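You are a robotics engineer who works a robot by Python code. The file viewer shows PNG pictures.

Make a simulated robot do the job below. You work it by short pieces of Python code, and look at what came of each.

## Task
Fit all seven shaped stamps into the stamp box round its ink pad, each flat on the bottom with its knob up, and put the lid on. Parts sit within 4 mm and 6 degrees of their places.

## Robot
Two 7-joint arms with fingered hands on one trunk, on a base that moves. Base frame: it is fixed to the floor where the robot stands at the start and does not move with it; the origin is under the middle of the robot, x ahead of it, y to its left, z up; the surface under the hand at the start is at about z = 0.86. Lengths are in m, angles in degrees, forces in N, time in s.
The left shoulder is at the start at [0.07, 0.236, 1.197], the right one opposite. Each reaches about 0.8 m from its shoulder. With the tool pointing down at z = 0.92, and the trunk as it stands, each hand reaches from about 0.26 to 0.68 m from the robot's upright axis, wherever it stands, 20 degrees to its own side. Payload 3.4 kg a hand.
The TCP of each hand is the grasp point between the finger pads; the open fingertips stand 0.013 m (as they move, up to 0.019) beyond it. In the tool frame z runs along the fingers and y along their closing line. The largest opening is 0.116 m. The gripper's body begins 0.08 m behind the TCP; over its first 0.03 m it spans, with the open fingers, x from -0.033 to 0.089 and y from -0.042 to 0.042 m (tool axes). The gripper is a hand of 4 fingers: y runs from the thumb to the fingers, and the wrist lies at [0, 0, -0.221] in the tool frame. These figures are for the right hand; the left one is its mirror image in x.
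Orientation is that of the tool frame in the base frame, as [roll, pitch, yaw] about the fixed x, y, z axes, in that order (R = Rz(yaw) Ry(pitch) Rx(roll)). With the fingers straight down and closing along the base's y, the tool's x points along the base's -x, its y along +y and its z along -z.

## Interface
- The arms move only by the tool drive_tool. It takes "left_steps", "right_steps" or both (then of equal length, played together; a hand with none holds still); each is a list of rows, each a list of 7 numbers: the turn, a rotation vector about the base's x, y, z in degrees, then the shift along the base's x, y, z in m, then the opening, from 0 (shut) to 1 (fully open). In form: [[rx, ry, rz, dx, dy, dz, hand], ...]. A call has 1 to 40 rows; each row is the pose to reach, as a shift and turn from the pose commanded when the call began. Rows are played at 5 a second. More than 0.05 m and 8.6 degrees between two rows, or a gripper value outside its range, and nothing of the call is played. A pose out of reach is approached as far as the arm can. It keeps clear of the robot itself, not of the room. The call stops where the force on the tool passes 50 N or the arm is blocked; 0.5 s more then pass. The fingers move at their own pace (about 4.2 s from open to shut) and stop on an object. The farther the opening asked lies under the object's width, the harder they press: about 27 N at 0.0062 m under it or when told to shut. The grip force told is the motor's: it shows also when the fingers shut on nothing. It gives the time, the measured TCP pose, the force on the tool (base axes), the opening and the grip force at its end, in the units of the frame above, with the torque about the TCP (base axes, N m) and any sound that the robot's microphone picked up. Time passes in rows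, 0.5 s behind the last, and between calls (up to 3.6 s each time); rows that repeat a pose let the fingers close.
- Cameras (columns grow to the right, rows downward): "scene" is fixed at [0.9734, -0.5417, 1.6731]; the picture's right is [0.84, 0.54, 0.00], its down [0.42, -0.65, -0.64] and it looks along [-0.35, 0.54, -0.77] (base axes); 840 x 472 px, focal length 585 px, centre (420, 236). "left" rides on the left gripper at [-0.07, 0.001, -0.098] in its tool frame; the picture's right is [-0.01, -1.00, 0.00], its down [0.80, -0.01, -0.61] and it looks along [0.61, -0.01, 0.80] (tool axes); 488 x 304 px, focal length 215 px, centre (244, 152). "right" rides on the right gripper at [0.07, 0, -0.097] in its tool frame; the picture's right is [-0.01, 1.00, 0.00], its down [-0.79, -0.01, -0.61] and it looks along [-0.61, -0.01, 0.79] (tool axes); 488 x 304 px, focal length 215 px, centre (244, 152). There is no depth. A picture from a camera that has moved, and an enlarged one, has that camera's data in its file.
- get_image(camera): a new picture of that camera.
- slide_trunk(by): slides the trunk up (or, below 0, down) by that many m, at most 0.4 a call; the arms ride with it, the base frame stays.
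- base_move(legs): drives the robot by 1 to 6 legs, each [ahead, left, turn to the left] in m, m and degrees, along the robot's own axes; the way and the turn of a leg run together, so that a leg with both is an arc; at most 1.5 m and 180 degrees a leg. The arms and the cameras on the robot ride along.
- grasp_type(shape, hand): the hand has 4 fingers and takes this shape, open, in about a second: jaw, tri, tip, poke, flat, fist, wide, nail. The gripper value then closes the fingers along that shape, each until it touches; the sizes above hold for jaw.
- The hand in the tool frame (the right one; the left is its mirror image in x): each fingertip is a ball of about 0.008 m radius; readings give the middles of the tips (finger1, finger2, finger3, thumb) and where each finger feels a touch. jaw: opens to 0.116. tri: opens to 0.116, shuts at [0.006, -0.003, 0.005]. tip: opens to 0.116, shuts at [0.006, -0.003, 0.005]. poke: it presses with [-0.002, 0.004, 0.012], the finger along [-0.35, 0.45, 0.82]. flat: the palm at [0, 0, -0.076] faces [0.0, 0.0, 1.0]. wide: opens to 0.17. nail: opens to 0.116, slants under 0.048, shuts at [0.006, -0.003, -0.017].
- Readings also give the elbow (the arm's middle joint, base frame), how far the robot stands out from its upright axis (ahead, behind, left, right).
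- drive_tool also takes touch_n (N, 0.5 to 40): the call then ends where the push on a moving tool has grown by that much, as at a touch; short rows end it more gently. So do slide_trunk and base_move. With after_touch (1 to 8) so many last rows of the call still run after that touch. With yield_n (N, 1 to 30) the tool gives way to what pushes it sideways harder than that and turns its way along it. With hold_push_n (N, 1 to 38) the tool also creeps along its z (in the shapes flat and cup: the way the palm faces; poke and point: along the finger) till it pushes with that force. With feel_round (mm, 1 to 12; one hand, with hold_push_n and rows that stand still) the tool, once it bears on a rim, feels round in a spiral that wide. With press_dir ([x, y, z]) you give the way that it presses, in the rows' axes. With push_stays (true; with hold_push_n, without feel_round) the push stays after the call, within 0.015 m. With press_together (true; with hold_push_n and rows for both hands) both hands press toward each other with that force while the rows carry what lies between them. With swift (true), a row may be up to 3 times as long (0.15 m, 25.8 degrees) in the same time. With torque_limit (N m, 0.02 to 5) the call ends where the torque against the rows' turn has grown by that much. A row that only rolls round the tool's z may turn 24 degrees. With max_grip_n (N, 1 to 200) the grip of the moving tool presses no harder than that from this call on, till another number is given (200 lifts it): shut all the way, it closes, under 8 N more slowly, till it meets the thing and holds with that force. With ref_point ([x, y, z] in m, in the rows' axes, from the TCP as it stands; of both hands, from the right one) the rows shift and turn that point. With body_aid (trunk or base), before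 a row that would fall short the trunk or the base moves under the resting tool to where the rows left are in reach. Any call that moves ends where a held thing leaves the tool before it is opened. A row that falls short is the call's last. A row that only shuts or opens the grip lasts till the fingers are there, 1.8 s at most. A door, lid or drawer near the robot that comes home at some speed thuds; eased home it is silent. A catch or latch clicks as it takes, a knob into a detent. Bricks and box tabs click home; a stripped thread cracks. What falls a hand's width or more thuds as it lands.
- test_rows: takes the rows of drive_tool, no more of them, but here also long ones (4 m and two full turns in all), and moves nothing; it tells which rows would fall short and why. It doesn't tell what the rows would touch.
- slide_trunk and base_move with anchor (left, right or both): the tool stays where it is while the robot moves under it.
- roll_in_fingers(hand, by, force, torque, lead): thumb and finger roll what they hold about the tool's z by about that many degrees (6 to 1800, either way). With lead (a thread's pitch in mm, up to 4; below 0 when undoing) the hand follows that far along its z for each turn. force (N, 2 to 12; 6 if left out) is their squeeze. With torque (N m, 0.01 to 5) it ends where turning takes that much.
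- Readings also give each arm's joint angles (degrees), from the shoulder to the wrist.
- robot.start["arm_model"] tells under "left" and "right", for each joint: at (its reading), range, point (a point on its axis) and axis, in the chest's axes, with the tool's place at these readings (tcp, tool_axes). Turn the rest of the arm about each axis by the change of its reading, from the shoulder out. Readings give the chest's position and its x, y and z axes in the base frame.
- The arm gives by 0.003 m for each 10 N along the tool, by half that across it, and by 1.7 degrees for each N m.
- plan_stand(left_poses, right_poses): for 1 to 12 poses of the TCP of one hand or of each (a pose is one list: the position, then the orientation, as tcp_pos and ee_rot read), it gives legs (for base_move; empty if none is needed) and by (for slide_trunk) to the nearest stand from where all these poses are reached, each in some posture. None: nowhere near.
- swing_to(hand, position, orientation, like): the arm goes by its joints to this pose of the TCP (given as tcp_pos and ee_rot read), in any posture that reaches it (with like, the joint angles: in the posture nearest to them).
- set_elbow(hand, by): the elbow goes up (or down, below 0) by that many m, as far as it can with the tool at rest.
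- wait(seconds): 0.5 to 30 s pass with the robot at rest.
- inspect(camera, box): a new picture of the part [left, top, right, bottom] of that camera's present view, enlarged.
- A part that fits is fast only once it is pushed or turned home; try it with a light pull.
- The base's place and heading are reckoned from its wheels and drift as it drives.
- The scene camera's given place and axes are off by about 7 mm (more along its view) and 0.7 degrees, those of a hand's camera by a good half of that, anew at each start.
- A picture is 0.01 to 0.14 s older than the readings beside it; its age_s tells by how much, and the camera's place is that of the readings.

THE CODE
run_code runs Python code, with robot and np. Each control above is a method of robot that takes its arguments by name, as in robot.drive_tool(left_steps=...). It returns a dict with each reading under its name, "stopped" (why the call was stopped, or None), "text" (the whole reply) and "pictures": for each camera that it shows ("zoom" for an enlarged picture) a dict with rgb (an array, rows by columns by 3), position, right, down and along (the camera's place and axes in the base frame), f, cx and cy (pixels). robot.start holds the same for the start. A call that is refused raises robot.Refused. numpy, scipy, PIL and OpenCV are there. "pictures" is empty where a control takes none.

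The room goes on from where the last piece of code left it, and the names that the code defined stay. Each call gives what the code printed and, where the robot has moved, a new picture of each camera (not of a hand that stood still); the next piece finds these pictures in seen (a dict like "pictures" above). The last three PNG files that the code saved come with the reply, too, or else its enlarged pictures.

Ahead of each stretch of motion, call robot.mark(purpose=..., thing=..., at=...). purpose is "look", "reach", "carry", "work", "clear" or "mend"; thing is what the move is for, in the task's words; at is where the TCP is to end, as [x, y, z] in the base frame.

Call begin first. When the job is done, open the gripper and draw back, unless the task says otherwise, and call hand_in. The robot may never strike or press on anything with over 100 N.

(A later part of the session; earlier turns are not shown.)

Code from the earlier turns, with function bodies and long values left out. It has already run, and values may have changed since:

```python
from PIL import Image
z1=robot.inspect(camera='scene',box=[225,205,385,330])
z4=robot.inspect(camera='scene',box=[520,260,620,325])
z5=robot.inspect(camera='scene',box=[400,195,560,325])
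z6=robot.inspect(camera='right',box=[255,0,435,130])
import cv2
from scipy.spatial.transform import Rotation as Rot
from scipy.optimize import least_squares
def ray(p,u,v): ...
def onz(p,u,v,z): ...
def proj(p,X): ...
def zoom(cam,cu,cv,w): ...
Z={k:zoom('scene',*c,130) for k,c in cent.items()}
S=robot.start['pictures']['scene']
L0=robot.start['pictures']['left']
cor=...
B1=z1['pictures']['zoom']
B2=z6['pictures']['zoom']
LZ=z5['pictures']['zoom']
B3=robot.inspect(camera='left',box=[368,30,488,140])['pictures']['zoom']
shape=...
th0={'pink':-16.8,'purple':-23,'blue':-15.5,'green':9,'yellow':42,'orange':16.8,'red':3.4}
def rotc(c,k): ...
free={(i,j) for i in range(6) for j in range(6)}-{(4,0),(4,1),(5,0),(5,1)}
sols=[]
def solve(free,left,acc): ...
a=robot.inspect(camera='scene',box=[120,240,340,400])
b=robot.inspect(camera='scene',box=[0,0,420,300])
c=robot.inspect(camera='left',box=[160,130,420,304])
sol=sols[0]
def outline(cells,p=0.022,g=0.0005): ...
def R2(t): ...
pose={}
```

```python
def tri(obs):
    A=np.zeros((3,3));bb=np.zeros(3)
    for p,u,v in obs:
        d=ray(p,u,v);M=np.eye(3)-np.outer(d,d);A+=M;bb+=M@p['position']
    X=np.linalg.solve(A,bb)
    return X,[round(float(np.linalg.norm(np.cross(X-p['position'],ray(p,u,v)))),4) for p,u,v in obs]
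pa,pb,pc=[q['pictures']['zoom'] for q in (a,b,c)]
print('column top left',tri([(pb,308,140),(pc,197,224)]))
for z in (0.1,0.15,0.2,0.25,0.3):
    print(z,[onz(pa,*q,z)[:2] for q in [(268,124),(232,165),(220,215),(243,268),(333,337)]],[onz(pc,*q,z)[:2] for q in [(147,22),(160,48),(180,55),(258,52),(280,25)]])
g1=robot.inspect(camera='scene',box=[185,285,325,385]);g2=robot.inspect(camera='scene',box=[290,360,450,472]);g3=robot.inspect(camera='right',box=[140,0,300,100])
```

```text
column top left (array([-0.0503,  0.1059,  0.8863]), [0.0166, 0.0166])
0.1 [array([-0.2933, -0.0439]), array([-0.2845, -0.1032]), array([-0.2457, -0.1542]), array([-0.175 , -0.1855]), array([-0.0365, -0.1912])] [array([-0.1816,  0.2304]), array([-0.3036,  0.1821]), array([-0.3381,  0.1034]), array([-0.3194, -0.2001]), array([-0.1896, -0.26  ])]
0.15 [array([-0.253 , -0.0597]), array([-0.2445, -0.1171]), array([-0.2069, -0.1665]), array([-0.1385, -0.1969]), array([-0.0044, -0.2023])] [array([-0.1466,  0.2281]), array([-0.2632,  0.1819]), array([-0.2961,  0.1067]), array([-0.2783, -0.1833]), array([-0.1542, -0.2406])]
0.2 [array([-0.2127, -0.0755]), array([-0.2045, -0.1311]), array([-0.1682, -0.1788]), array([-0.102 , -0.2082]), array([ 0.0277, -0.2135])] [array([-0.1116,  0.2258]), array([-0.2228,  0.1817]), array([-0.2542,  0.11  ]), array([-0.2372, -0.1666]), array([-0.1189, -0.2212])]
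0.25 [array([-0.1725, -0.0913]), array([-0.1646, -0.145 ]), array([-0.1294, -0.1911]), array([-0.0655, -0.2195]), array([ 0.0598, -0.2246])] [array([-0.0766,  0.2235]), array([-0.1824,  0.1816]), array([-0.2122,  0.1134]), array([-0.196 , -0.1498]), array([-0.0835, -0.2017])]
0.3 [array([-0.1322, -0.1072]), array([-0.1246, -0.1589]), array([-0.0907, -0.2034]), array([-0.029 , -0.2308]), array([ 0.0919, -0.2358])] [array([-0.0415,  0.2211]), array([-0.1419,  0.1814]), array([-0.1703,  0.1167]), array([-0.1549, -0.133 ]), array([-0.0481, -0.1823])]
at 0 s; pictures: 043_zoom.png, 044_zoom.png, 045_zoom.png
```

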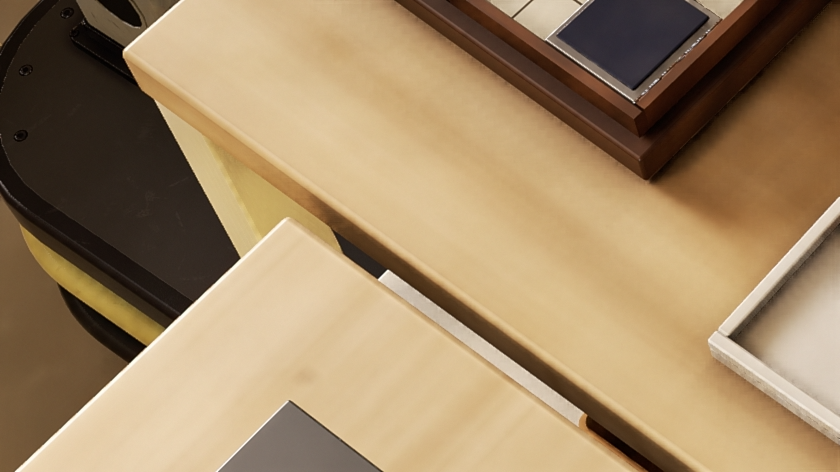

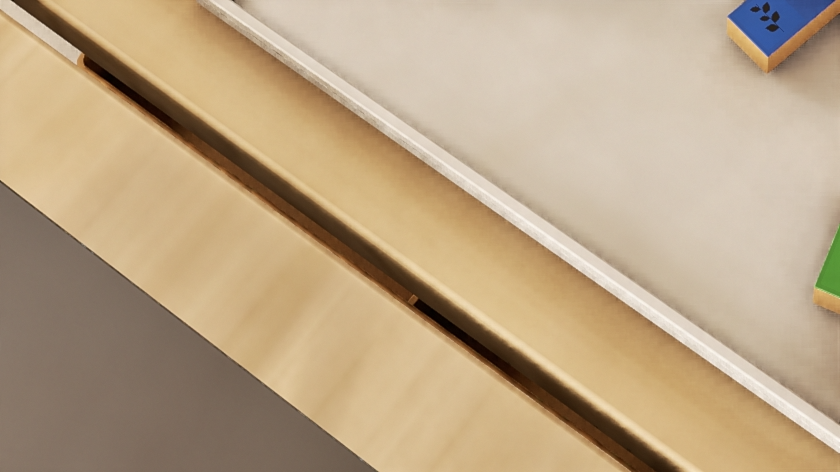

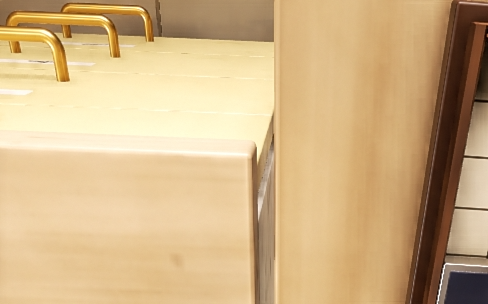

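```python
AM=robot.start['arm_model']
def fk(hand,q,allp=False):
    m=AM[hand];R=np.eye(3);t=np.zeros(3);pts=[]
    for i in range(7):
        p=np.array(m['point'][i]);ax=np.array(m['axis'][i]);ax=ax/np.linalg.norm(ax)
        pts.append(R@p+t)
        Ri=cv2.Rodrigues(ax*np.radians(q[i]-m['at'][i]))[0]
        t=R@(p-Ri@p)+t;R=R@Ri
    P=R@np.array(m['tcp'])+t;RR=R@np.array(m['tool_axes']).T
    return (P,RR,np.array(pts)) if allp else (P,RR)
for e in (2,10,20,30,40,60,120,130,140,144):
    q=np.array(AM['left']['at']);q[3]=e;pts=fk('left',q,True)[2];print(e,round(np.linalg.norm(pts[5]-pts[1]),4),end='; ')
print()
print('cabinets',[onz(S,*c,0)[:2] for c in [(287,124),(301,110),(372,57),(0,335),(140,240)]],[onz(L0,*c,0)[:2] for c in [(150,189),(240,190),(330,192)]])
print('table edge',[onz(S,*c,0.86)[:2] for c in [(193,296),(431,89)]],[onz(L0,*c,0.86)[:2] for c in [(121,135),(360,145),(74,0)]])
def Rz(t): return Rot.from_euler('z',t,degrees=True).as_matrix()
def Ry(t): return Rot.from_euler('y',t,degrees=True).as_matrix()
D=np.diag([-1.,1,-1])
def Rtool(yaw,tilt): # yaw: azimuth of the left hand's camera side; tilt>0: fingers point toward that side
    return Rz(yaw)@Ry(-tilt)@D
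def ik(hand,P,R,stand,q0,w=0.002):
    Rb=Rz(stand[2]);Pc=Rb.T@(np.array(P)-np.array([stand[0],stand[1],stand[3]]));Rc=Rb.T@R
    rg=np.array(AM[hand]['range'])
    def f(q):
        p,r=fk(hand,q)
        return np.r_[(p-Pc)*1000,cv2.Rodrigues(r@Rc.T)[0].ravel()*200,(q-q0)*w]
    r=least_squares(f,np.clip(q0,rg[:,0]+2.1,rg[:,1]-2.1),bounds=(rg[:,0]+2,rg[:,1]-2),max_nfev=60)
    return r.x,np.linalg.norm(r.fun[:6])
BC=np.array([0.476,-0.149]);BT=-4.0
def cellxy(o): return BC+R2(BT)@((np.array(o)-2.5)*0.022)
stand=(0.12,0.2,-92,1.12)
q0=np.array([60,50,-70,90,-30,90,0.])
sh=np.array(stand[:2])+R2(stand[2])@[0.0664,0.2367]
for n in shape:
    o,k=sol[n];d=(k*90+BT-pose[n][2]+180)%360-180
    v=pose[n][:2]-sh;az=np.degrees(np.arctan2(v[1],v[0]));dist=np.linalg.norm(v)
    tilt=max(0,np.degrees(np.arcsin(np.clip((dist-0.555)/0.221,-1,1))))
    qa,ea=ik('left',[*pose[n][:2],0.895],Rtool(az,tilt),stand,q0)
    qb,eb=ik('left',[*cellxy(o),0.9],Rtool(az+d,tilt),stand,qa)
    print(n,round(dist,3),round(az),round(tilt),round(d),qa.round(),round(ea,1),qb.round(),round(eb,1))
```

```text
2 0.5779; 10 0.5797; 20 0.5782; 30 0.5722; 40 0.5618; 60 0.5285; 120 0.3391; 130 0.297; 140 0.2528; 144 0.2345; 
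cabinets [array([-0.6225,  0.8402]), array([-0.6344,  0.9489]), array([-0.6101,  1.4615]), array([-0.7009, -0.475 ]), array([-0.6379,  0.0421])] [array([-0.7295,  0.9445]), array([-0.7332,  0.1968]), array([-0.7493, -0.5602])]
table edge [array([ 0.3606, -0.291 ]), array([0.3914, 0.4021])] [array([0.3669, 0.4259]), array([ 0.3474, -0.069 ]), array([0.5914, 0.4159])]
pink 0.427 -47 0 -77 [ 108.   97. -107.   97.  -92.   91.  -45.] 0.0 [ 144.  110. -138.  142.  -96.  106.  -83.] 5.1
purple 0.406 -34 0 -161 [ 96. 113. -94. 103. -92.  91. -42.] 0.0 [  87.  107.  -88.  129.  -90.   90. -170.] 4.2
blue 0.522 -32 0 102 [ 106.   94. -106.   63.  -91.   90.  -60.] 0.0 [ 105.   85. -106.  125.  -89.   89.  112.] 0.0
green 0.639 -34 22 -13 [  95.   82. -103.   45.  -93.   65.  -67.] 0.0 [ 142.   87. -145.  142. -108.   93.   10.] 28.0
yellow 0.673 -25 32 -46 [ 16.  91. -28.  44. -94.  53. -64.] 0.0 [   3.  145.  -35.  142. -116.   19.   -2.] 22.8
orange 0.653 -15 26 -21 [ 42. 101. -70.  45. -75.  53. -66.] 0.0 [ -7. 145. -13. 142. -89.  47.  23.] 34.6
red 0.539 -8 0 173 [ 59. 113. -84.  55. -67.  79. -66.] 0.0 [-19. 145. -10. 116. -37.  45. 170.] 17.9
at 0 s; pictures: none, as the robot has not moved
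```

```python
from scipy.ndimage import map_coordinates,gaussian_filter,gaussian_filter1d
PITCH=0.022
def T(R=None,t=None):
    M=np.eye(4)
    if R is not None:M[:3,:3]=R
    if t is not None:M[:3,3]=t
    return M
def T6(x): return T(cv2.Rodrigues(np.radians(np.array(x[3:6],float)))[0],np.array(x[:3])/1000)
def to6(M): return np.r_[M[:3,3]*1000,np.degrees(Rot.from_matrix(M[:3,:3]).as_rotvec())]
def Tp(x,y,z,th): return T(Rz(th),[x,y,z])
inv=np.linalg.inv
def camT(p): return T(Rot.from_matrix(np.c_[p['right'],p['down'],p['along']]).as_matrix(),p['position'])
def ap(M,X): return np.asarray(X)@M[:3,:3].T+M[:3,3]
def pj(p,M,X):
    Y=ap(M,X);return np.stack([p['cx']+p['f']*Y[...,0]/Y[...,2],p['cy']+p['f']*Y[...,1]/Y[...,2]],-1)
def samp(img,uv): # pixel centres at +0.5
    return np.stack([map_coordinates(img[...,c],[uv[...,1]-.5,uv[...,0]-.5],order=1,mode='nearest') for c in range(3)],-1)
GRID=[]
for a_ in range(1,6):
    for b_ in range(6):
        if not(a_>=4 and b_<2): GRID.append([[(a_-3),(b_-3)+.12,0],[(a_-3),(b_-3)+.88,0]])
        if not(a_<=2 and b_>=4): GRID.append([[(b_-3)+.12,(a_-3),0],[(b_-3)+.88,(a_-3),0]])
GRID=np.array(GRID)*PITCH
def grid_obs(p,M,rmm=2.0,ns=5):
    img=gaussian_filter(p['rgb'].astype(float),(.6,.6,0));H,W=img.shape[:2];out=[]
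    for A,B in GRID:
        d3=(B-A)/np.linalg.norm(B-A);n3=np.array([-d3[1],d3[0],0])
        for s in np.linspace(0,1,ns):
            X=A+(B-A)*s
            if ap(M,X)[2]<.02: continue
            u=pj(p,M,X);t=pj(p,M,X+d3*.001)-u;t/=np.linalg.norm(t);n=np.array([-t[1],t[0]])
            sc=abs((pj(p,M,X+n3*.001)-u)@n);w=max(2.5,.9*sc);r=rmm*sc+w
            if not(3<u[0]-r*abs(n[0]) and u[0]+r*abs(n[0])<W-3 and 3<u[1]-r*abs(n[1]) and u[1]+r*abs(n[1])<H-3):continue
            ss=np.arange(-r,r,.25);col=np.mean([samp(img,u+ss[:,None]*n+t*k) for k in(-1.5,0,1.5)],0);g=col.mean(1)
            gs=gaussian_filter1d(g,max(1,sc*.2*4));k=int(w*4)
            if len(g)<2*k+3: continue
            sco=np.minimum(gs[:-2*k],gs[2*k:])-gs[k:-k];i=np.argmax(sco)+k
            l,rr=col[i-k],col[i+k]
            if sco.max()<.16*g[i-k] or sco.max()<10 or abs(g[i-k]-g[i+k])>.14*g[i-k] or l[2]<.5*l[0] or l[1]<.75*l[0] or l[1]>1.05*l[0]:continue
            ww=np.clip(np.linspace(g[i-k],g[i+k],2*k+1)-g[i-k:i+k+1]-.3*sco.max(),0,None)
            q=u+n*(ww@ss[i-k:i+k+1])/ww.sum()
            out.append(np.r_[X,d3,(q[0]-p['cx'])/p['f'],(q[1]-p['cy'])/p['f']])
    return np.array(out).reshape(-1,8)
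def lres(M,O): # mm between viewing ray and model line
    X=ap(M,O[:,:3]);d=O[:,3:6]@M[:3,:3].T;r=np.c_[O[:,6:8],np.ones(len(O))]
    n=np.cross(r,d);n/=np.linalg.norm(n,axis=1)[:,None]
    return (n*X).sum(1)*1000
def fit6(M,O,prior=(.01,.01,.01,.01,.01,.01)):
    r=least_squares(lambda x:np.r_[lres(M@T6(x),O),x*np.array(prior)],np.zeros(6),loss='soft_l1',f_scale=.1)
    r=least_squares(lambda x:np.r_[lres(M@T6(x),O),x*np.array(prior)],r.x,loss='cauchy',f_scale=.15)
    return M@T6(r.x)
def fitgrid(ps,M,rs=(8,3,1.5)):
    for k,r in enumerate(rs):
        O=np.vstack([grid_obs(p,M,r) for p in ps]);M=fit6(M,O,(.003,)*6)
    e=lres(M,O);O=O[abs(e)<.3]
    return M,O,lres(M,O).std()
def show(M): return np.r_[M[:3,3]*1000,Rot.from_matrix(M[:3,:3]).as_euler('xyz',degrees=True)].round(2)
Bs=zoom('scene',301,268,150)
Bw=Tp(0.476,-0.149,0.87,-4)
start_obs={}
for nm,p in (('scene',Bs),('right',B2),('left',B3)):
    M,O,e=fitgrid([p],inv(camT(p))@Bw);start_obs[nm]=(camT(p),M,O);print(nm,len(O),round(e,3),show(camT(p)@M))
def draw(p,items,name,s=2):
    im=cv2.resize(p['rgb'],None,fx=s,fy=s,interpolation=cv2.INTER_CUBIC)
    for M,segs,col in items:
        for A,B in segs:
            if min(ap(M,A)[2],ap(M,B)[2])<.01:continue
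            u,v=pj(p,M,A)*s-.5,pj(p,M,B)*s-.5
            cv2.line(im,tuple((u*16).astype(int).tolist()),tuple((v*16).astype(int).tolist()),col,1,cv2.LINE_AA,4)
    Image.fromarray(im).save(name)
for nm,p in (('scene',Bs),('right',B2),('left',B3)): draw(p,[(start_obs[nm][1],GRID,(255,0,0))],nm+'.png',1 if nm=='scene' else 2)
```

```text
scene 250 0.006 [ 472.08 -145.42  864.48    0.11   -0.73   -4.22]
right 102 0.013 [ 476.04 -148.5   875.29    0.23    0.01   -4.18]
left 186 0.027 [ 487.14 -146.17  879.22    0.57    0.31   -3.85]
at 0 s; pictures: scene.png, right.png, left.png
```

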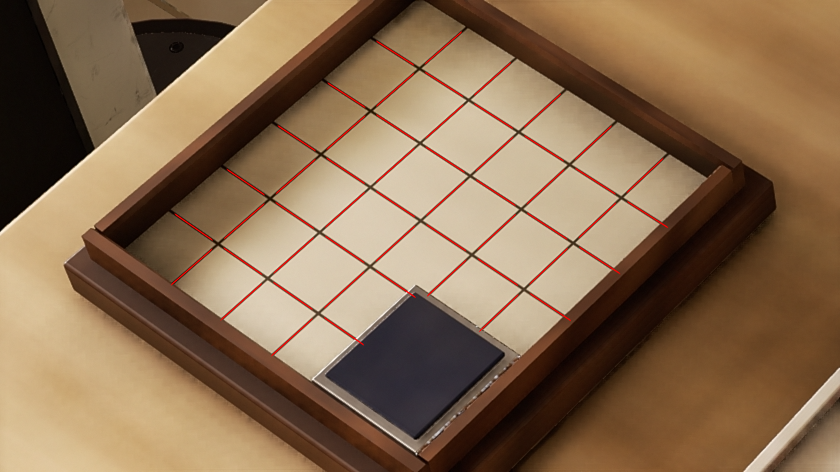

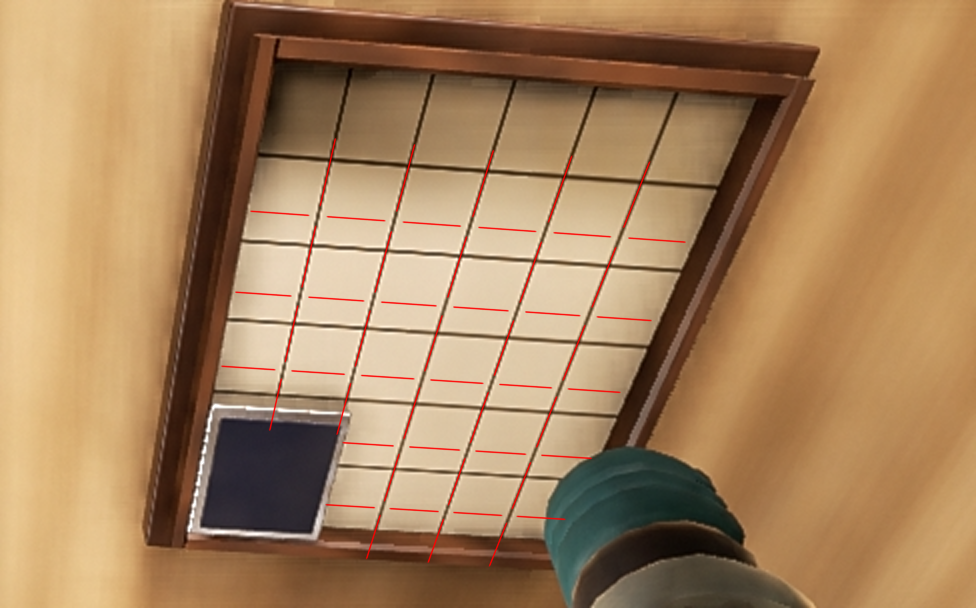

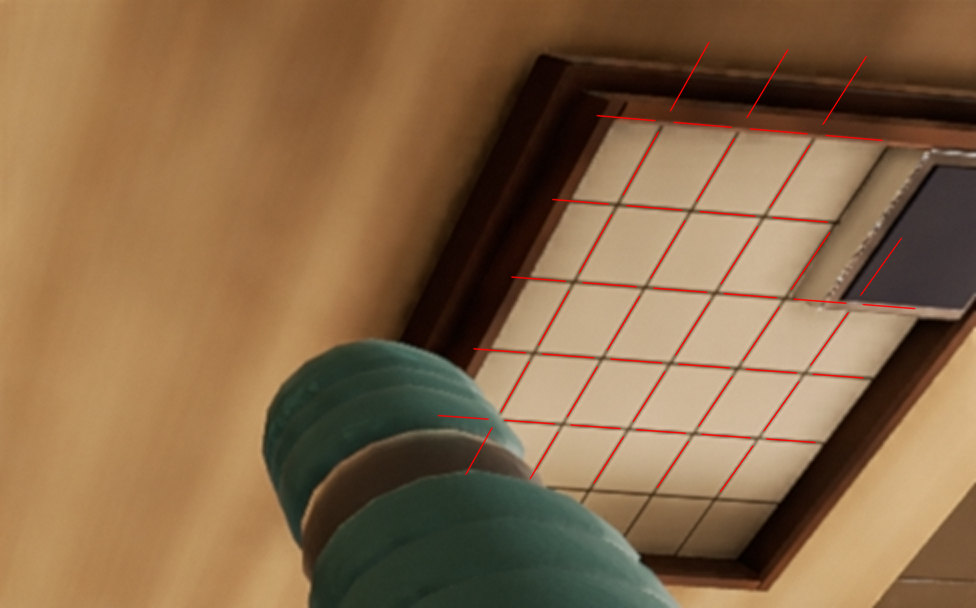

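```python
Bw=Tp(0.463,-0.147,0.876,-4)
for nm,p in (('right',B2),('left',B3)):
    M,O,e=fitgrid([p],inv(camT(p))@Bw);start_obs[nm]=(camT(p),M,O);print(nm,len(O),round(e,3),show(camT(p)@M))
def withT(p,M):
    q=dict(p);q['right'],q['down'],q['along'],q['position']=M[:3,0],M[:3,1],M[:3,2],M[:3,3];return q
bS=withT(B1,inv(start_obs['scene'][1]));bR=withT(B2,inv(start_obs['right'][1]));bL=withT(B3,inv(start_obs['left'][1]))
def t3(s=None,r=None,l=None):
    o=[]
    if s:o.append((bS,s[0]/2,s[1]/2))
    if r:o.append((bR,r[0]/3,r[1]/3))
    if l:o.append((bL,l[0]/3,l[1]/3))
    X,e=tri(o);return (X*1000).round(1),e
print('wall top outer --',t3((352,470),(384,52)))
print('wall top inner --',t3((378,470),(414,87)))
print('wall top outer -+',t3((800,92),(1223,120)))
print('wall top inner -+',t3((800,112),(1177,145)))
print('ledge --',t3((325,512),(345,2)))
print('wall top outer +-',t3((811,797),(258,820)))
print('wall top inner ++',t3((1220,376),None,(928,177)))
print('floor corner --',t3((410,490),None,(1108,838)))
print('pad corner',t3((806,540),(526,619),(1232,464)))
def rect(p,z,name,c=(0,0),half=0.085,res=0.00015):
    n=int(2*half/res);ys=c[1]+half-(np.arange(n)+.5)*res;xs=c[0]+half-(np.arange(n)+.5)*res
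    X=np.stack([np.repeat(xs[:,None],n,1),np.repeat(ys[None],n,0),np.full((n,n),z)],-1)
    im=samp(p['rgb'].astype(float),proj(p,X)).astype(np.uint8)
    if name:Image.fromarray(im).save(name)
    return im
for nm,c in {'ledge+-':(816,865),'ledge++':(1292,402),'ledge--':(325,512)}.items(): print(nm,onz(bS,c[0]/2,c[1]/2,0)*1000)
for nm,c in {'floor-+':(808,148),'floor--':(410,490)}.items(): print(nm,onz(bS,c[0]/2,c[1]/2,0)*1000)
print('right floor edge',onz(bR,1132/3,150/3,0)*1000,onz(bR,925/3,623/3,0)*1000)
for z in (-.010,-.012,-.014,-.016): print(z,onz(bS,826/2,892/2,z)*1000)
```

```text
right 248 0.03 [ 461.78 -147.6   875.64    0.08    0.08   -4.14]
left 202 0.028 [ 465.22 -144.63  879.4     0.58    0.32   -3.86]
wall top outer -- (array([-71.4, -71.8,  11.6]), [0.001, 0.001])
wall top inner -- (array([-67.1, -66.8,  11. ]), [0.0002, 0.0002])
wall top outer -+ (array([-71.1,  71.2,  11.8]), [0.0, 0.0])
wall top inner -+ (array([-67.1,  66.6,  10.7]), [0.0005, 0.0005])
ledge -- (array([-77.6, -77.9,  -1.7]), [0.0003, 0.0003])
wall top outer +- (array([ 72. , -70.7,  10. ]), [0.0002, 0.0002])
wall top inner ++ (array([67.6, 66.3, 11.5]), [0.0001, 0.0001])
floor corner -- (array([-63.7, -63.4,   2.8]), [0.0003, 0.0003])
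pad corner (array([ 22.9, -23.2,  10.4]), [0.0007, 0.0005, 0.0005])
ledge+- [ 78.9962 -78.4361   0.    ]
ledge++ [78.9943 76.6151  0.    ]
ledge-- [-76.2143 -78.2095   0.    ]
floor-+ [-65.7682  65.6945   0.    ]
floor-- [-65.4121 -62.4328   0.    ]
right floor edge [-65.129   65.4462  -0.    ] [21.5811 65.4724  0.    ]
-0.01 [ 79.751  -78.5239 -10.    ]
-0.012 [ 78.6197 -77.8389 -12.    ]
-0.014 [ 77.4884 -77.1539 -14.    ]
-0.016 [ 76.357  -76.4689 -16.    ]
at 0 s; pictures: none, as the robot has not moved
```

```python
def segs_of(n,g=0.0005,z=0.):
    O=outline(shape[n],PITCH,g);O=np.c_[O,np.full(len(O),z)]
    return np.stack([O,np.roll(O,-1,0)],1)
HUE={'pink':(335,372,.18,.75),'purple':(265,320,.35,1),'blue':(200,240,.35,1),'green':(80,135,.35,1),'yellow':(42,62,.55,1),'orange':(12,33,.68,1),'red':(348,371,.6,1)}
import colorsys
def iscol(n,c):
    h,s,v=colorsys.rgb_to_hsv(*(np.asarray(c)/255));h*=360;a,b,s0,s1=HUE[n]
    return (a<=h<=b or a<=h+360<=b) and s0<=s<=s1 and v>.1
def knob_hides(M,X,r=.0078,h=.023):
    c=inv(M)[:3,3];d=c-X
    for z in np.linspace(.001,h,12):
        q=X+d*(z-X[2])/d[2]
        if np.hypot(q[0],q[1])<r:return True
    return False
def edge_obs(p,M,segs,test,rmm=1.5,step=.002,hide=None,thr=14):
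    img=gaussian_filter(p['rgb'].astype(float),(.6,.6,0));H,W=img.shape[:2];out=[]
    for A,B in segs:
        L=np.linalg.norm(B-A);d3=(B-A)/L;n3=np.array([d3[1],-d3[0],0])
        for s in np.arange(.002,L-.0015,step):
            X=A+d3*s
            if ap(M,X)[2]<.02 or (hide and hide(M,X)): continue
            u=pj(p,M,X);t=pj(p,M,X+d3*.001)-u;t/=np.linalg.norm(t);n=np.array([-t[1],t[0]])
            sc=(pj(p,M,X+n3*.001)-u)@n
            if sc<0:n=-n;sc=-sc
            w=max(2.5,.6*sc);r=rmm*sc+w
            if not(3<u[0]-r*abs(n[0]) and u[0]+r*abs(n[0])<W-3 and 3<u[1]-r*abs(n[1]) and u[1]+r*abs(n[1])<H-3):continue
            ss=np.arange(-r,r,.25);col=np.mean([samp(img,u+ss[:,None]*n+t*k) for k in(-1.5,0,1.5)],0);k=int(w*4)
            if len(ss)<2*k+3: continue
            ch=col/(col.sum(1,keepdims=True)+20)*500;F=np.c_[ch,col.mean(1)*.25]
            g=np.linalg.norm(gaussian_filter1d(F,max(3,k/3.5),axis=0,order=1),axis=1)
            cand=[i for i in range(k,len(ss)-k) if g[i]>=g[i-1] and g[i]>g[i+1] and np.linalg.norm(F[i-k]-F[i+k])>thr and test(col[i-k]) and not test(col[i+k])]
            if not cand:continue
            i=max(cand,key=lambda i:g[i]);q=u+n*ss[i]
            out.append(np.r_[X,d3,(q[0]-p['cx'])/p['f'],(q[1]-p['cy'])/p['f']])
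    return np.array(out).reshape(-1,8)
def piece_obs(ps,M,n,rmm): return np.vstack([edge_obs(p,M,segs_of(n,GAP),lambda c:iscol(n,c),rmm,hide=knob_hides) for p in ps])
GAP=0.0005
def fitpiece(ps,M,n,rs=(3,1.5,.8),prior=(.003,)*6):
    for r in rs:
        O=piece_obs(ps,M,n,r);M=fit6(M,O,prior)
    e=lres(M,O);O=O[abs(e)<.35]
    return M,O,lres(M,O).std()
SB=start_obs['scene'][1]   # box -> scene camera
PB={};SO={}
for n in shape:
    q=withT(Z[n],inv(SB));P=np.array([onz(q,*c,0.002) for c in cor[n]])[:,:2];O=outline(shape[n])@R2(pose[n][2]+4.2).T
    c0=(P.max(0)+P.min(0))/2-(O.max(0)+O.min(0))/2
    M,O,e=fitpiece([Z[n]],SB@Tp(*c0,0.002,pose[n][2]+4.2),n,prior=(.003,.003,100,100,100,.003));PB[n]=inv(SB)@M;SO[n]=O
    def f(x):
        O2=O.copy();O2[:,:2]+=np.c_[O[:,4],-O[:,3]]*x[4]/1000
        return lres(M@T6([x[0],x[1],x[2],0,0,x[3]]),O2)
    r=least_squares(f,np.zeros(5),loss='soft_l1',f_scale=.1)
    print(n,len(O),round(e,3),show(PB[n]),r.x.round(2),r.fun.std().round(3))
def circ(r,z,k=24):
    t=np.linspace(0,2*np.pi,k+1);P=np.c_[r*np.cos(t),r*np.sin(t),np.full(k+1,z)];return np.stack([P[:-1],P[1:]],1)
for n in ('red','pink'):
    draw(Z[n],[(SB@PB[n],segs_of(n),(0,255,255)),(SB@PB[n],segs_of(n,z=-.012),(0,0,255)),(SB@PB[n],circ(.007,.020),(0,255,0)),(SB@PB[n],circ(.007,.008),(0,255,0)),(SB@PB[n],circ(.005,.0),(255,255,255))],n+'.png')
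```

```text
pink 48 0.099 [172.16 -26.39   2.     0.     0.   -12.83] [ 1.78 -0.22  6.03 -0.1   1.44] 0.063
purple 58 0.054 [213.15  63.91   2.     0.     0.   -18.93] [ 0.48 -0.13  1.93 -0.04  0.58] 0.04
blue 101 0.086 [323.38  22.69   2.     0.     0.   -11.31] [ 0.68 -0.94  1.92 -0.02  0.12] 0.052
green 95 0.058 [416.89 -52.67   2.     0.     0.    13.14] [ 0.13 -0.67  1.71 -0.    0.02] 0.048
yellow 70 0.093 [493.21  29.66   2.     0.    -0.    46.32] [-0.58 -0.59  1.72 -0.14  0.07] 0.067
orange 97 0.083 [503.38 137.95   2.     0.    -0.    20.46] [-0.25 -1.01  1.71 -0.01 -0.01] 0.081
red 70 0.117 [399.84 228.96   2.     0.    -0.     7.29] [ 0.43 -3.15  4.29  0.02 -0.04] 0.086
at 0 s; pictures: red.png, pink.png
```

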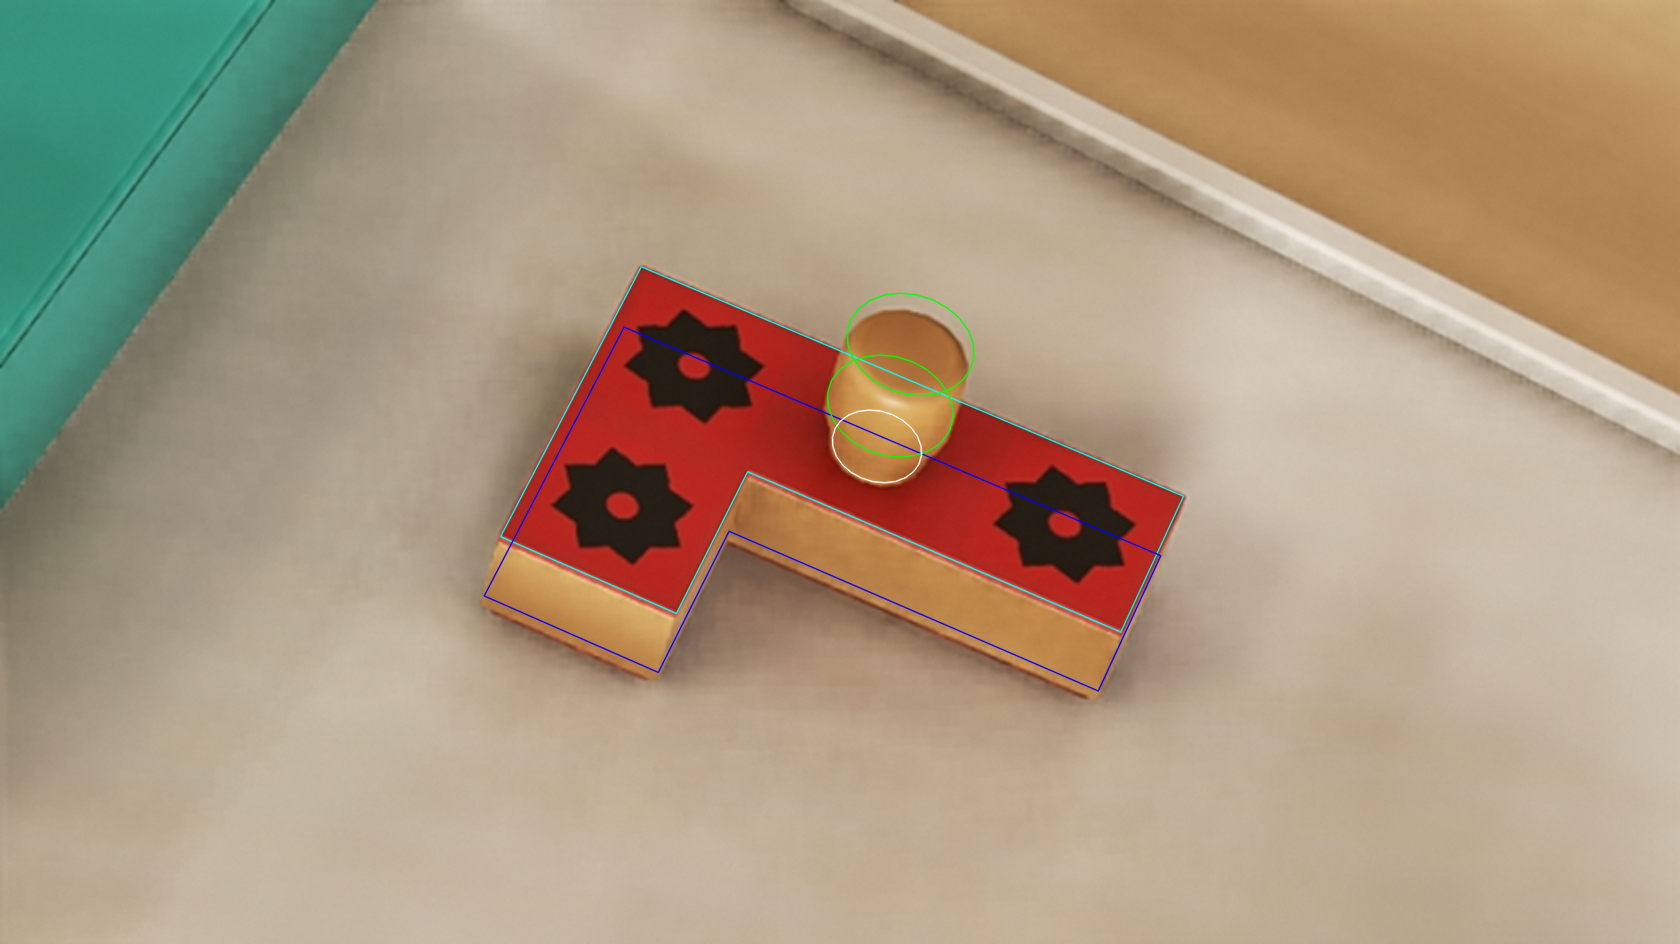

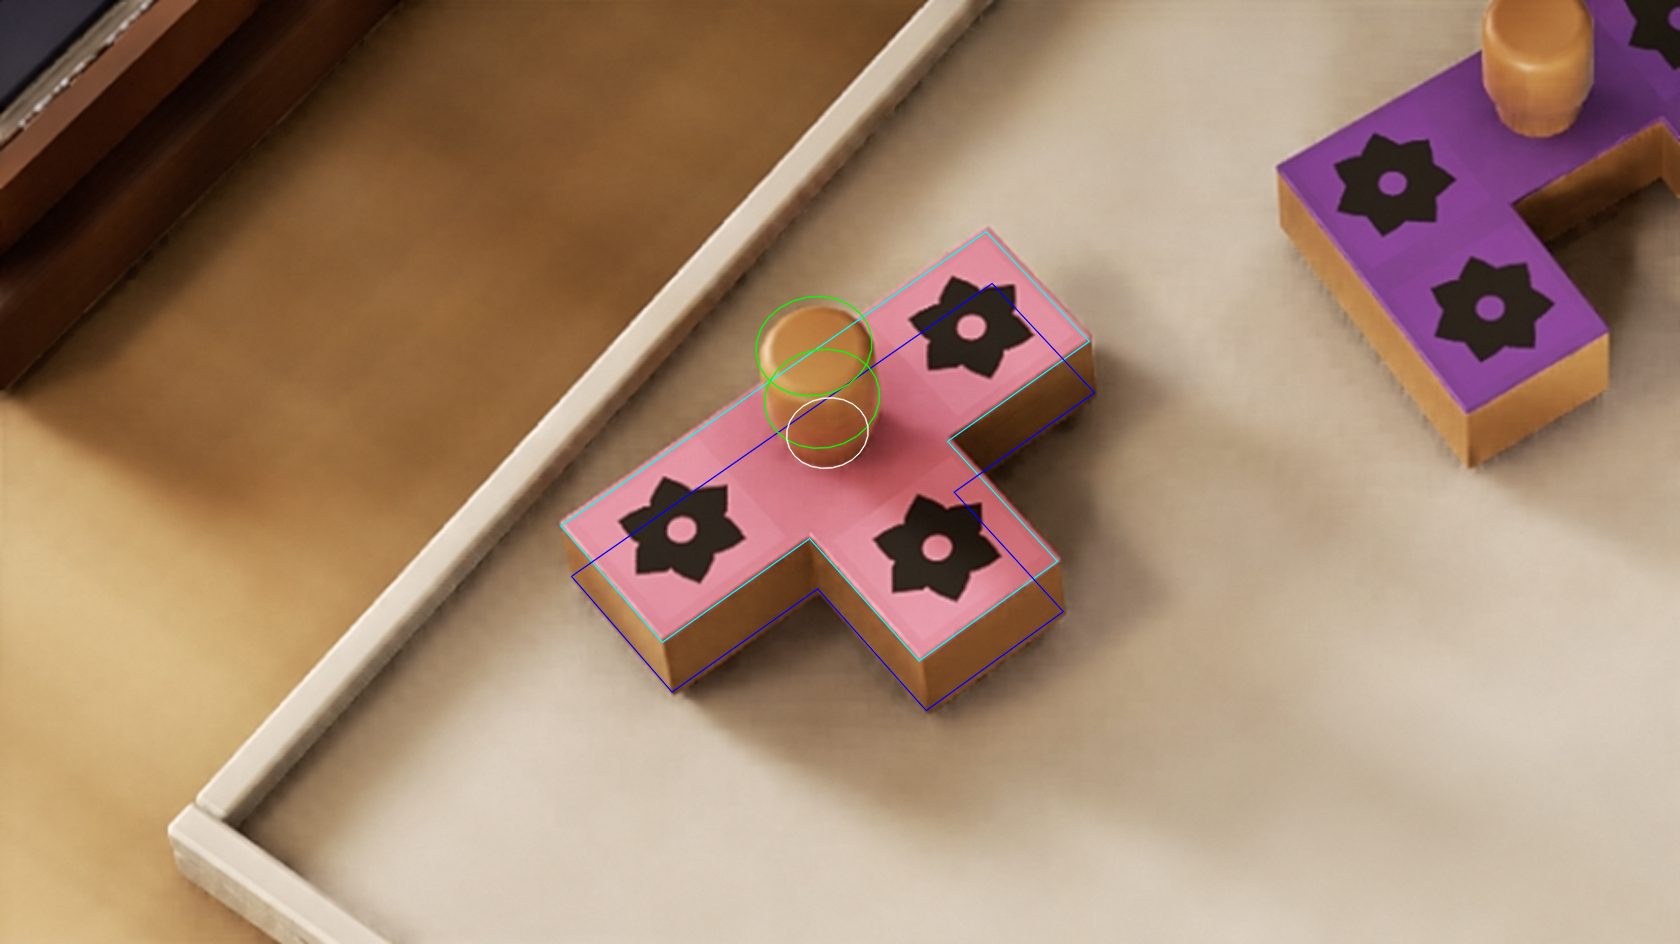

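```python
def leg_to(cur,tgt):
    d=R2(-cur[2])@(np.array(tgt[:2])-np.array(cur[:2]));th=np.radians(tgt[2]-cur[2])
    if abs(th)>1e-4:
        V=np.array([[np.sin(th),-(1-np.cos(th))],[1-np.cos(th),np.sin(th)]])/th;d=np.linalg.solve(V,d)
    return [float(d[0]),float(d[1]),float(tgt[2]-cur[2])]
Bw=Tp(0.4635,-0.146,0.877,-4.1)
for n in shape: print(n,show(Bw@PB[n]))
Sc=withT(S,Bw@inv(SB));print([onz(Sc,*c,0.862)[:2] for c in [(193,296),(431,89)]])
robot.mark(purpose='reach',thing='pink stamp',at=[0.27,-0.29,1.13])
r=robot.base_move(legs=[leg_to(robot.start['robot x, y, heading'],(0.105,0.25,-92))])
print(r['text'])
r=robot.grasp_type(shape='tip',hand='left');print(r['text'])
last=r
```

```text
pink [ 633.33 -184.63  879.      0.      0.    -16.93]
purple [680.67 -97.49 879.     0.     0.   -23.03]
blue [ 787.67 -146.49  879.      0.      0.    -15.41]
green [ 875.55 -228.34  879.      0.      0.      9.04]
yellow [ 957.57 -151.68  879.      0.     -0.     42.22]
orange [975.46 -44.39 879.     0.    -0.    16.36]
red [878.69  53.78 879.     0.    -0.     3.19]
[array([ 0.3429, -0.2881]), array([0.3735, 0.4143])]
time: 8.4
left_tcp_pos: [0.3031, -0.2846, 1.1304]
left_ee_rot: [179.8, -0.1, 93.3]
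left_wrist_force: [0.0, -0.5, -0.3]
left_moment: [0.02, 0.0, -0.03]
left_finger_gap: 0.1159
left_finger_force: 0.1
left_shape: jaw
left_fingertips: [[-0.0193, 0.0658, 0.0047], [0.0188, 0.066, 0.0053], [0.0193, -0.0655, 0.0048], [-0.0193, -0.066, 0.0046]]
left_joint angles: [99.9, 31.9, -76.2, 74.9, -86.6, 110.4, -45.4]
left_elbow: [0.4656, -0.0495, 1.2478]
right_tcp_pos: [-0.1538, -0.2086, 1.0906]
right_ee_rot: [-180.0, -0.1, 93.3]
right_wrist_force: [-0.1, 0.7, -0.3]
right_moment: [-0.03, 0.0, 0.03]
right_finger_gap: 0.116
right_finger_force: 0.0
right_shape: jaw
right_fingertips: [[0.0196, 0.0657, 0.0052], [-0.0184, 0.0661, 0.0058], [-0.0189, -0.0665, 0.0054], [0.0187, -0.0654, 0.0051]]
right_joint angles: [79.2, 59.4, -55.8, 109.0, -87.1, 115.2, 138.6]
right_elbow: [-0.349, -0.0146, 1.1849]
trunk travel left (down, up): [-0.703, 0.237]
robot x, y, heading: [0.0951, 0.241, -86.6]
stands out: [0.633, 0.263, 0.429, 0.534]
chest position: [0.0944, 0.2376, 1.1958]
chest axes: [[0.0581, -0.9983, -0.003], [0.9983, 0.0581, 0.0005], [-0.0003, -0.003, 1.0]]
stops so far: 1
stopped in leg 1: the robot was blocked (the scanner: something stands in the base's way); the commanded pose is now the measured one
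time: 9.3
left_tcp_pos: [0.3032, -0.2846, 1.1304]
left_ee_rot: [179.8, -0.1, 93.3]
left_wrist_force: [-0.7, 0.5, 0.0]
left_moment: [-0.01, -0.01, -0.01]
left_finger_gap: 0.1159
left_finger_force: 0.1
left_shape: tip
left_fingertips: [[-0.0193, 0.0658, 0.0047], [0.0188, 0.066, 0.0053], [0.0193, -0.0655, 0.0048], [-0.0193, -0.066, 0.0046]]
left_joint angles: [99.9, 31.9, -76.2, 74.9, -86.6, 110.4, -45.4]
left_elbow: [0.4656, -0.0495, 1.2478]
right_tcp_pos: [-0.1538, -0.2086, 1.0906]
right_ee_rot: [-180.0, -0.1, 93.3]
right_wrist_force: [0.0, 0.2, -0.7]
right_moment: [-0.03, 0.01, 0.0]
right_finger_gap: 0.116
right_finger_force: 0.0
right_shape: jaw
right_fingertips: [[0.0196, 0.0657, 0.0052], [-0.0184, 0.0661, 0.0058], [-0.0189, -0.0665, 0.0054], [0.0187, -0.0654, 0.0051]]
right_joint angles: [79.2, 59.4, -55.8, 109.0, -87.1, 115.2, 138.6]
right_elbow: [-0.349, -0.0146, 1.1849]
trunk travel left (down, up): [-0.703, 0.237]
robot x, y, heading: [0.0951, 0.241, -86.6]
stands out: [0.633, 0.263, 0.429, 0.534]
chest position: [0.0945, 0.2376, 1.1958]
chest axes: [[0.0581, -0.9983, -0.003], [0.9983, 0.0581, 0.0005], [-0.0003, -0.0031, 1.0]]
stops so far: 1
at 9 s; pictures: scene, right, left
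```

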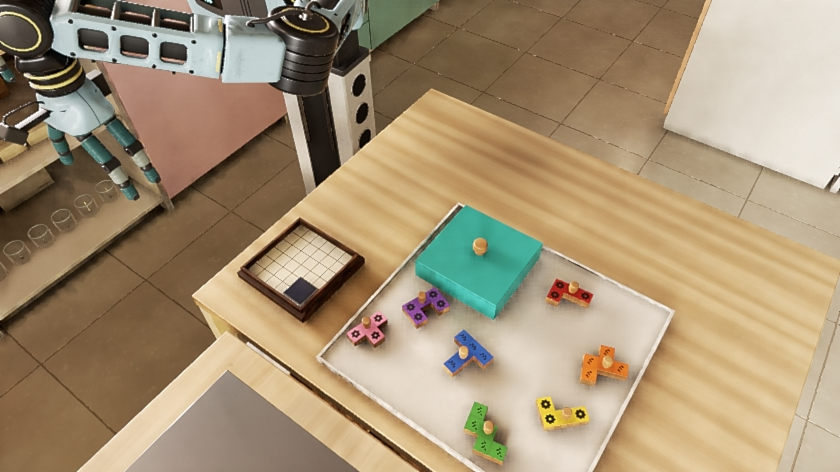

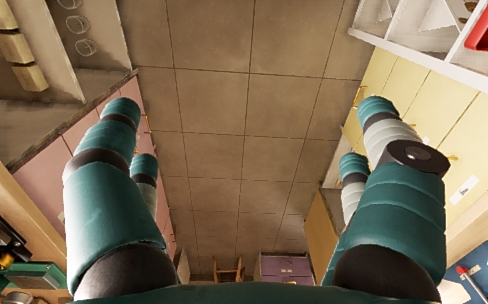

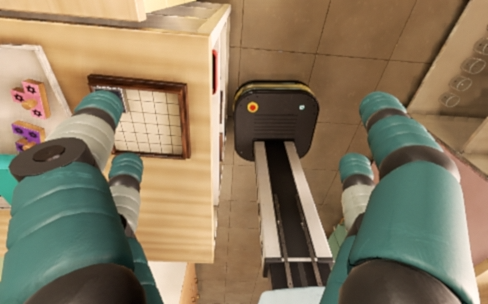

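```python
def toolT(r,h='left'): return T(Rot.from_euler('xyz',r[h+'_ee_rot'],degrees=True).as_matrix(),r[h+'_tcp_pos'])
L1=seen['left'];R1=seen['right']
X0=inv(toolT(robot.start))@camT(L0);print(show(X0),show(inv(toolT(last))@camT(L1)))
zb=zoom('left',140,118,140)
M,O,e=fitgrid([zb],inv(camT(zb))@Bw,rs=(9,4,1.5));print(len(O),e,show(camT(zb)@M))
draw(zb,[(M,GRID,(255,0,0))],'a.png')
zc=zoom('left',262,125,170);Image.fromarray(zc['rgb']).resize((976,608),Image.LANCZOS).save('b.png')
zd=zoom('right',410,40,160);Image.fromarray(zd['rgb']).resize((976,608),Image.LANCZOS).save('c.png')
```

```text
[-68.93   1.9  -96.62 -37.39  -0.   -90.64] [-70.47   0.77 -97.12 -37.38   0.18 -90.62]
198 0.03530052007758127 [ 452.6  -145.49  884.37    0.26   -0.56   -2.11]
at 9 s; pictures: a.png, b.png, c.png
```

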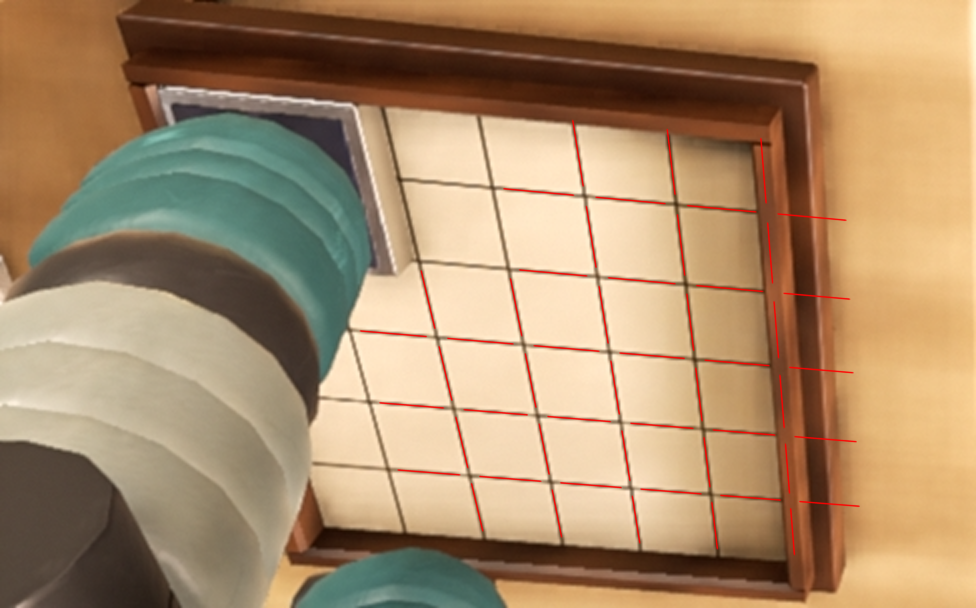

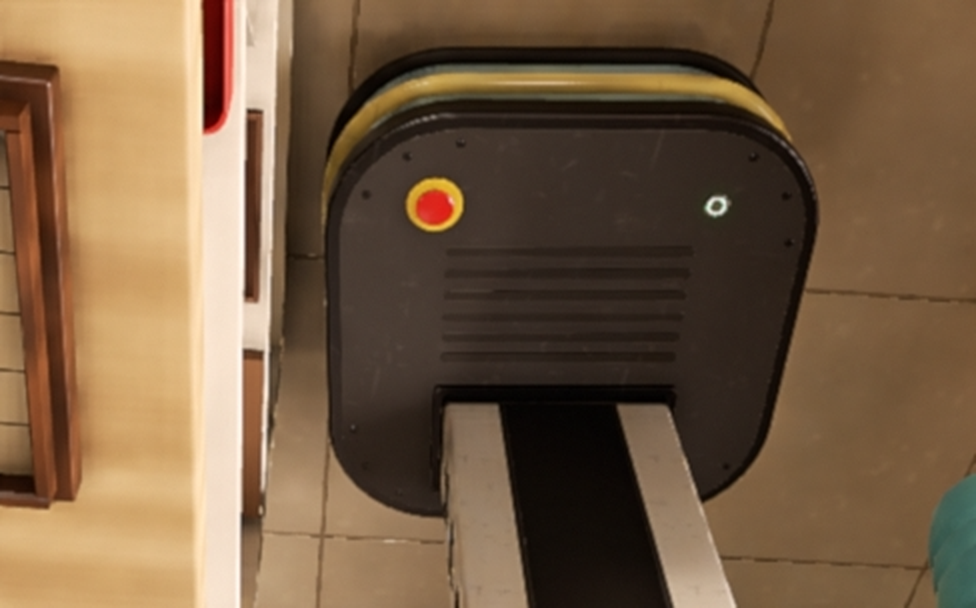

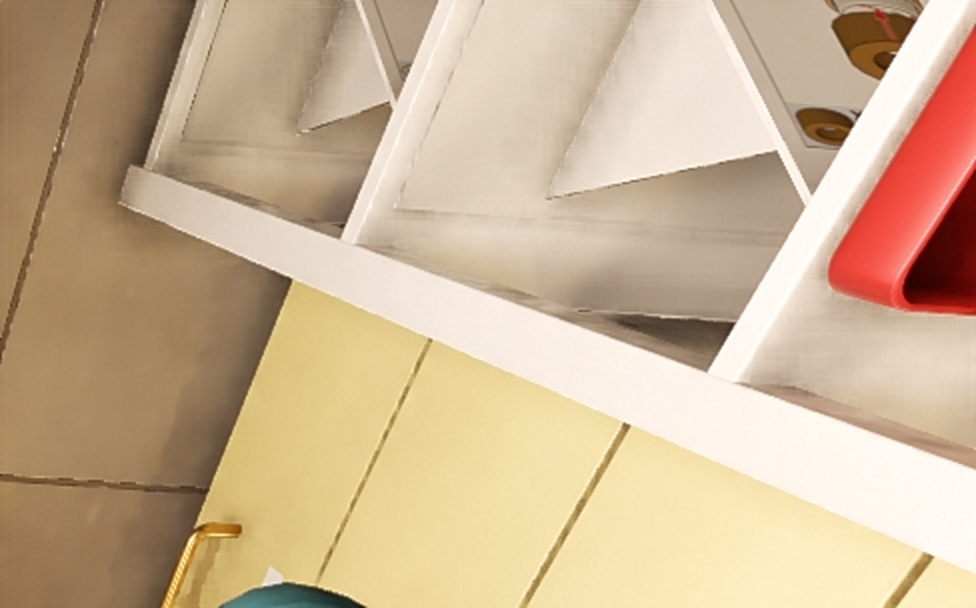

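```python
M,O,e=fitgrid([zb],M@Tp(.022,0,0,0),rs=(3,1.5));print(len(O),e,show(camT(zb)@M))
views=[dict(stand=0,cam=camT(B3),tool=toolT(robot.start),obs={'box':start_obs['left'][2]},CB=start_obs['left'][1]),dict(stand=1,cam=camT(zb),tool=toolT(last),obs={'box':O},CB=M)]
Xn=T(Rot.from_euler('xyz',[-37.38,0.09,-90.63],degrees=True).as_matrix(),[-0.0698,0.0012,-0.0972])
def ball(M,c,r=.008,k=32):
    cc=inv(M)[:3,3];d=cc-c;L=np.linalg.norm(d);d/=L;a=np.cross(d,[0.1,0.2,1]);a/=np.linalg.norm(a);b=np.cross(d,a)
    t=np.linspace(0,2*np.pi,k+1)[:,None];P=c+d*r*r/L+r*np.sqrt(1-(r/L)**2)*(np.cos(t)*a+np.sin(t)*b);return np.stack([P[:-1],P[1:]],1)
tips=np.array([[-.019,.066,.005],[.019,.066,.005],[.019,-.066,.005],[-.019,-.066,.005]])
ims=[]
for cu in (110,372):
    p=zoom('left',cu,135,170);draw(p,[(inv(Xn),ball(inv(Xn),t),(255,0,0)) for t in tips],'t.png');ims.append(np.array(Image.open('t.png'))[:,200:800])
Image.fromarray(np.hstack(ims)).save('t.png')
p=zoom('scene',105,165,140);SL=SB@inv(M)@inv(Xn)
draw(p,[(SL,ball(SL,t),(255,0,0)) for t in tips],'s.png');ps1=p
```

```text
240 0.03379876582170021 [ 474.59 -146.29  884.58    0.26   -0.56   -2.11]
at 9 s; pictures: t.png, s.png
```

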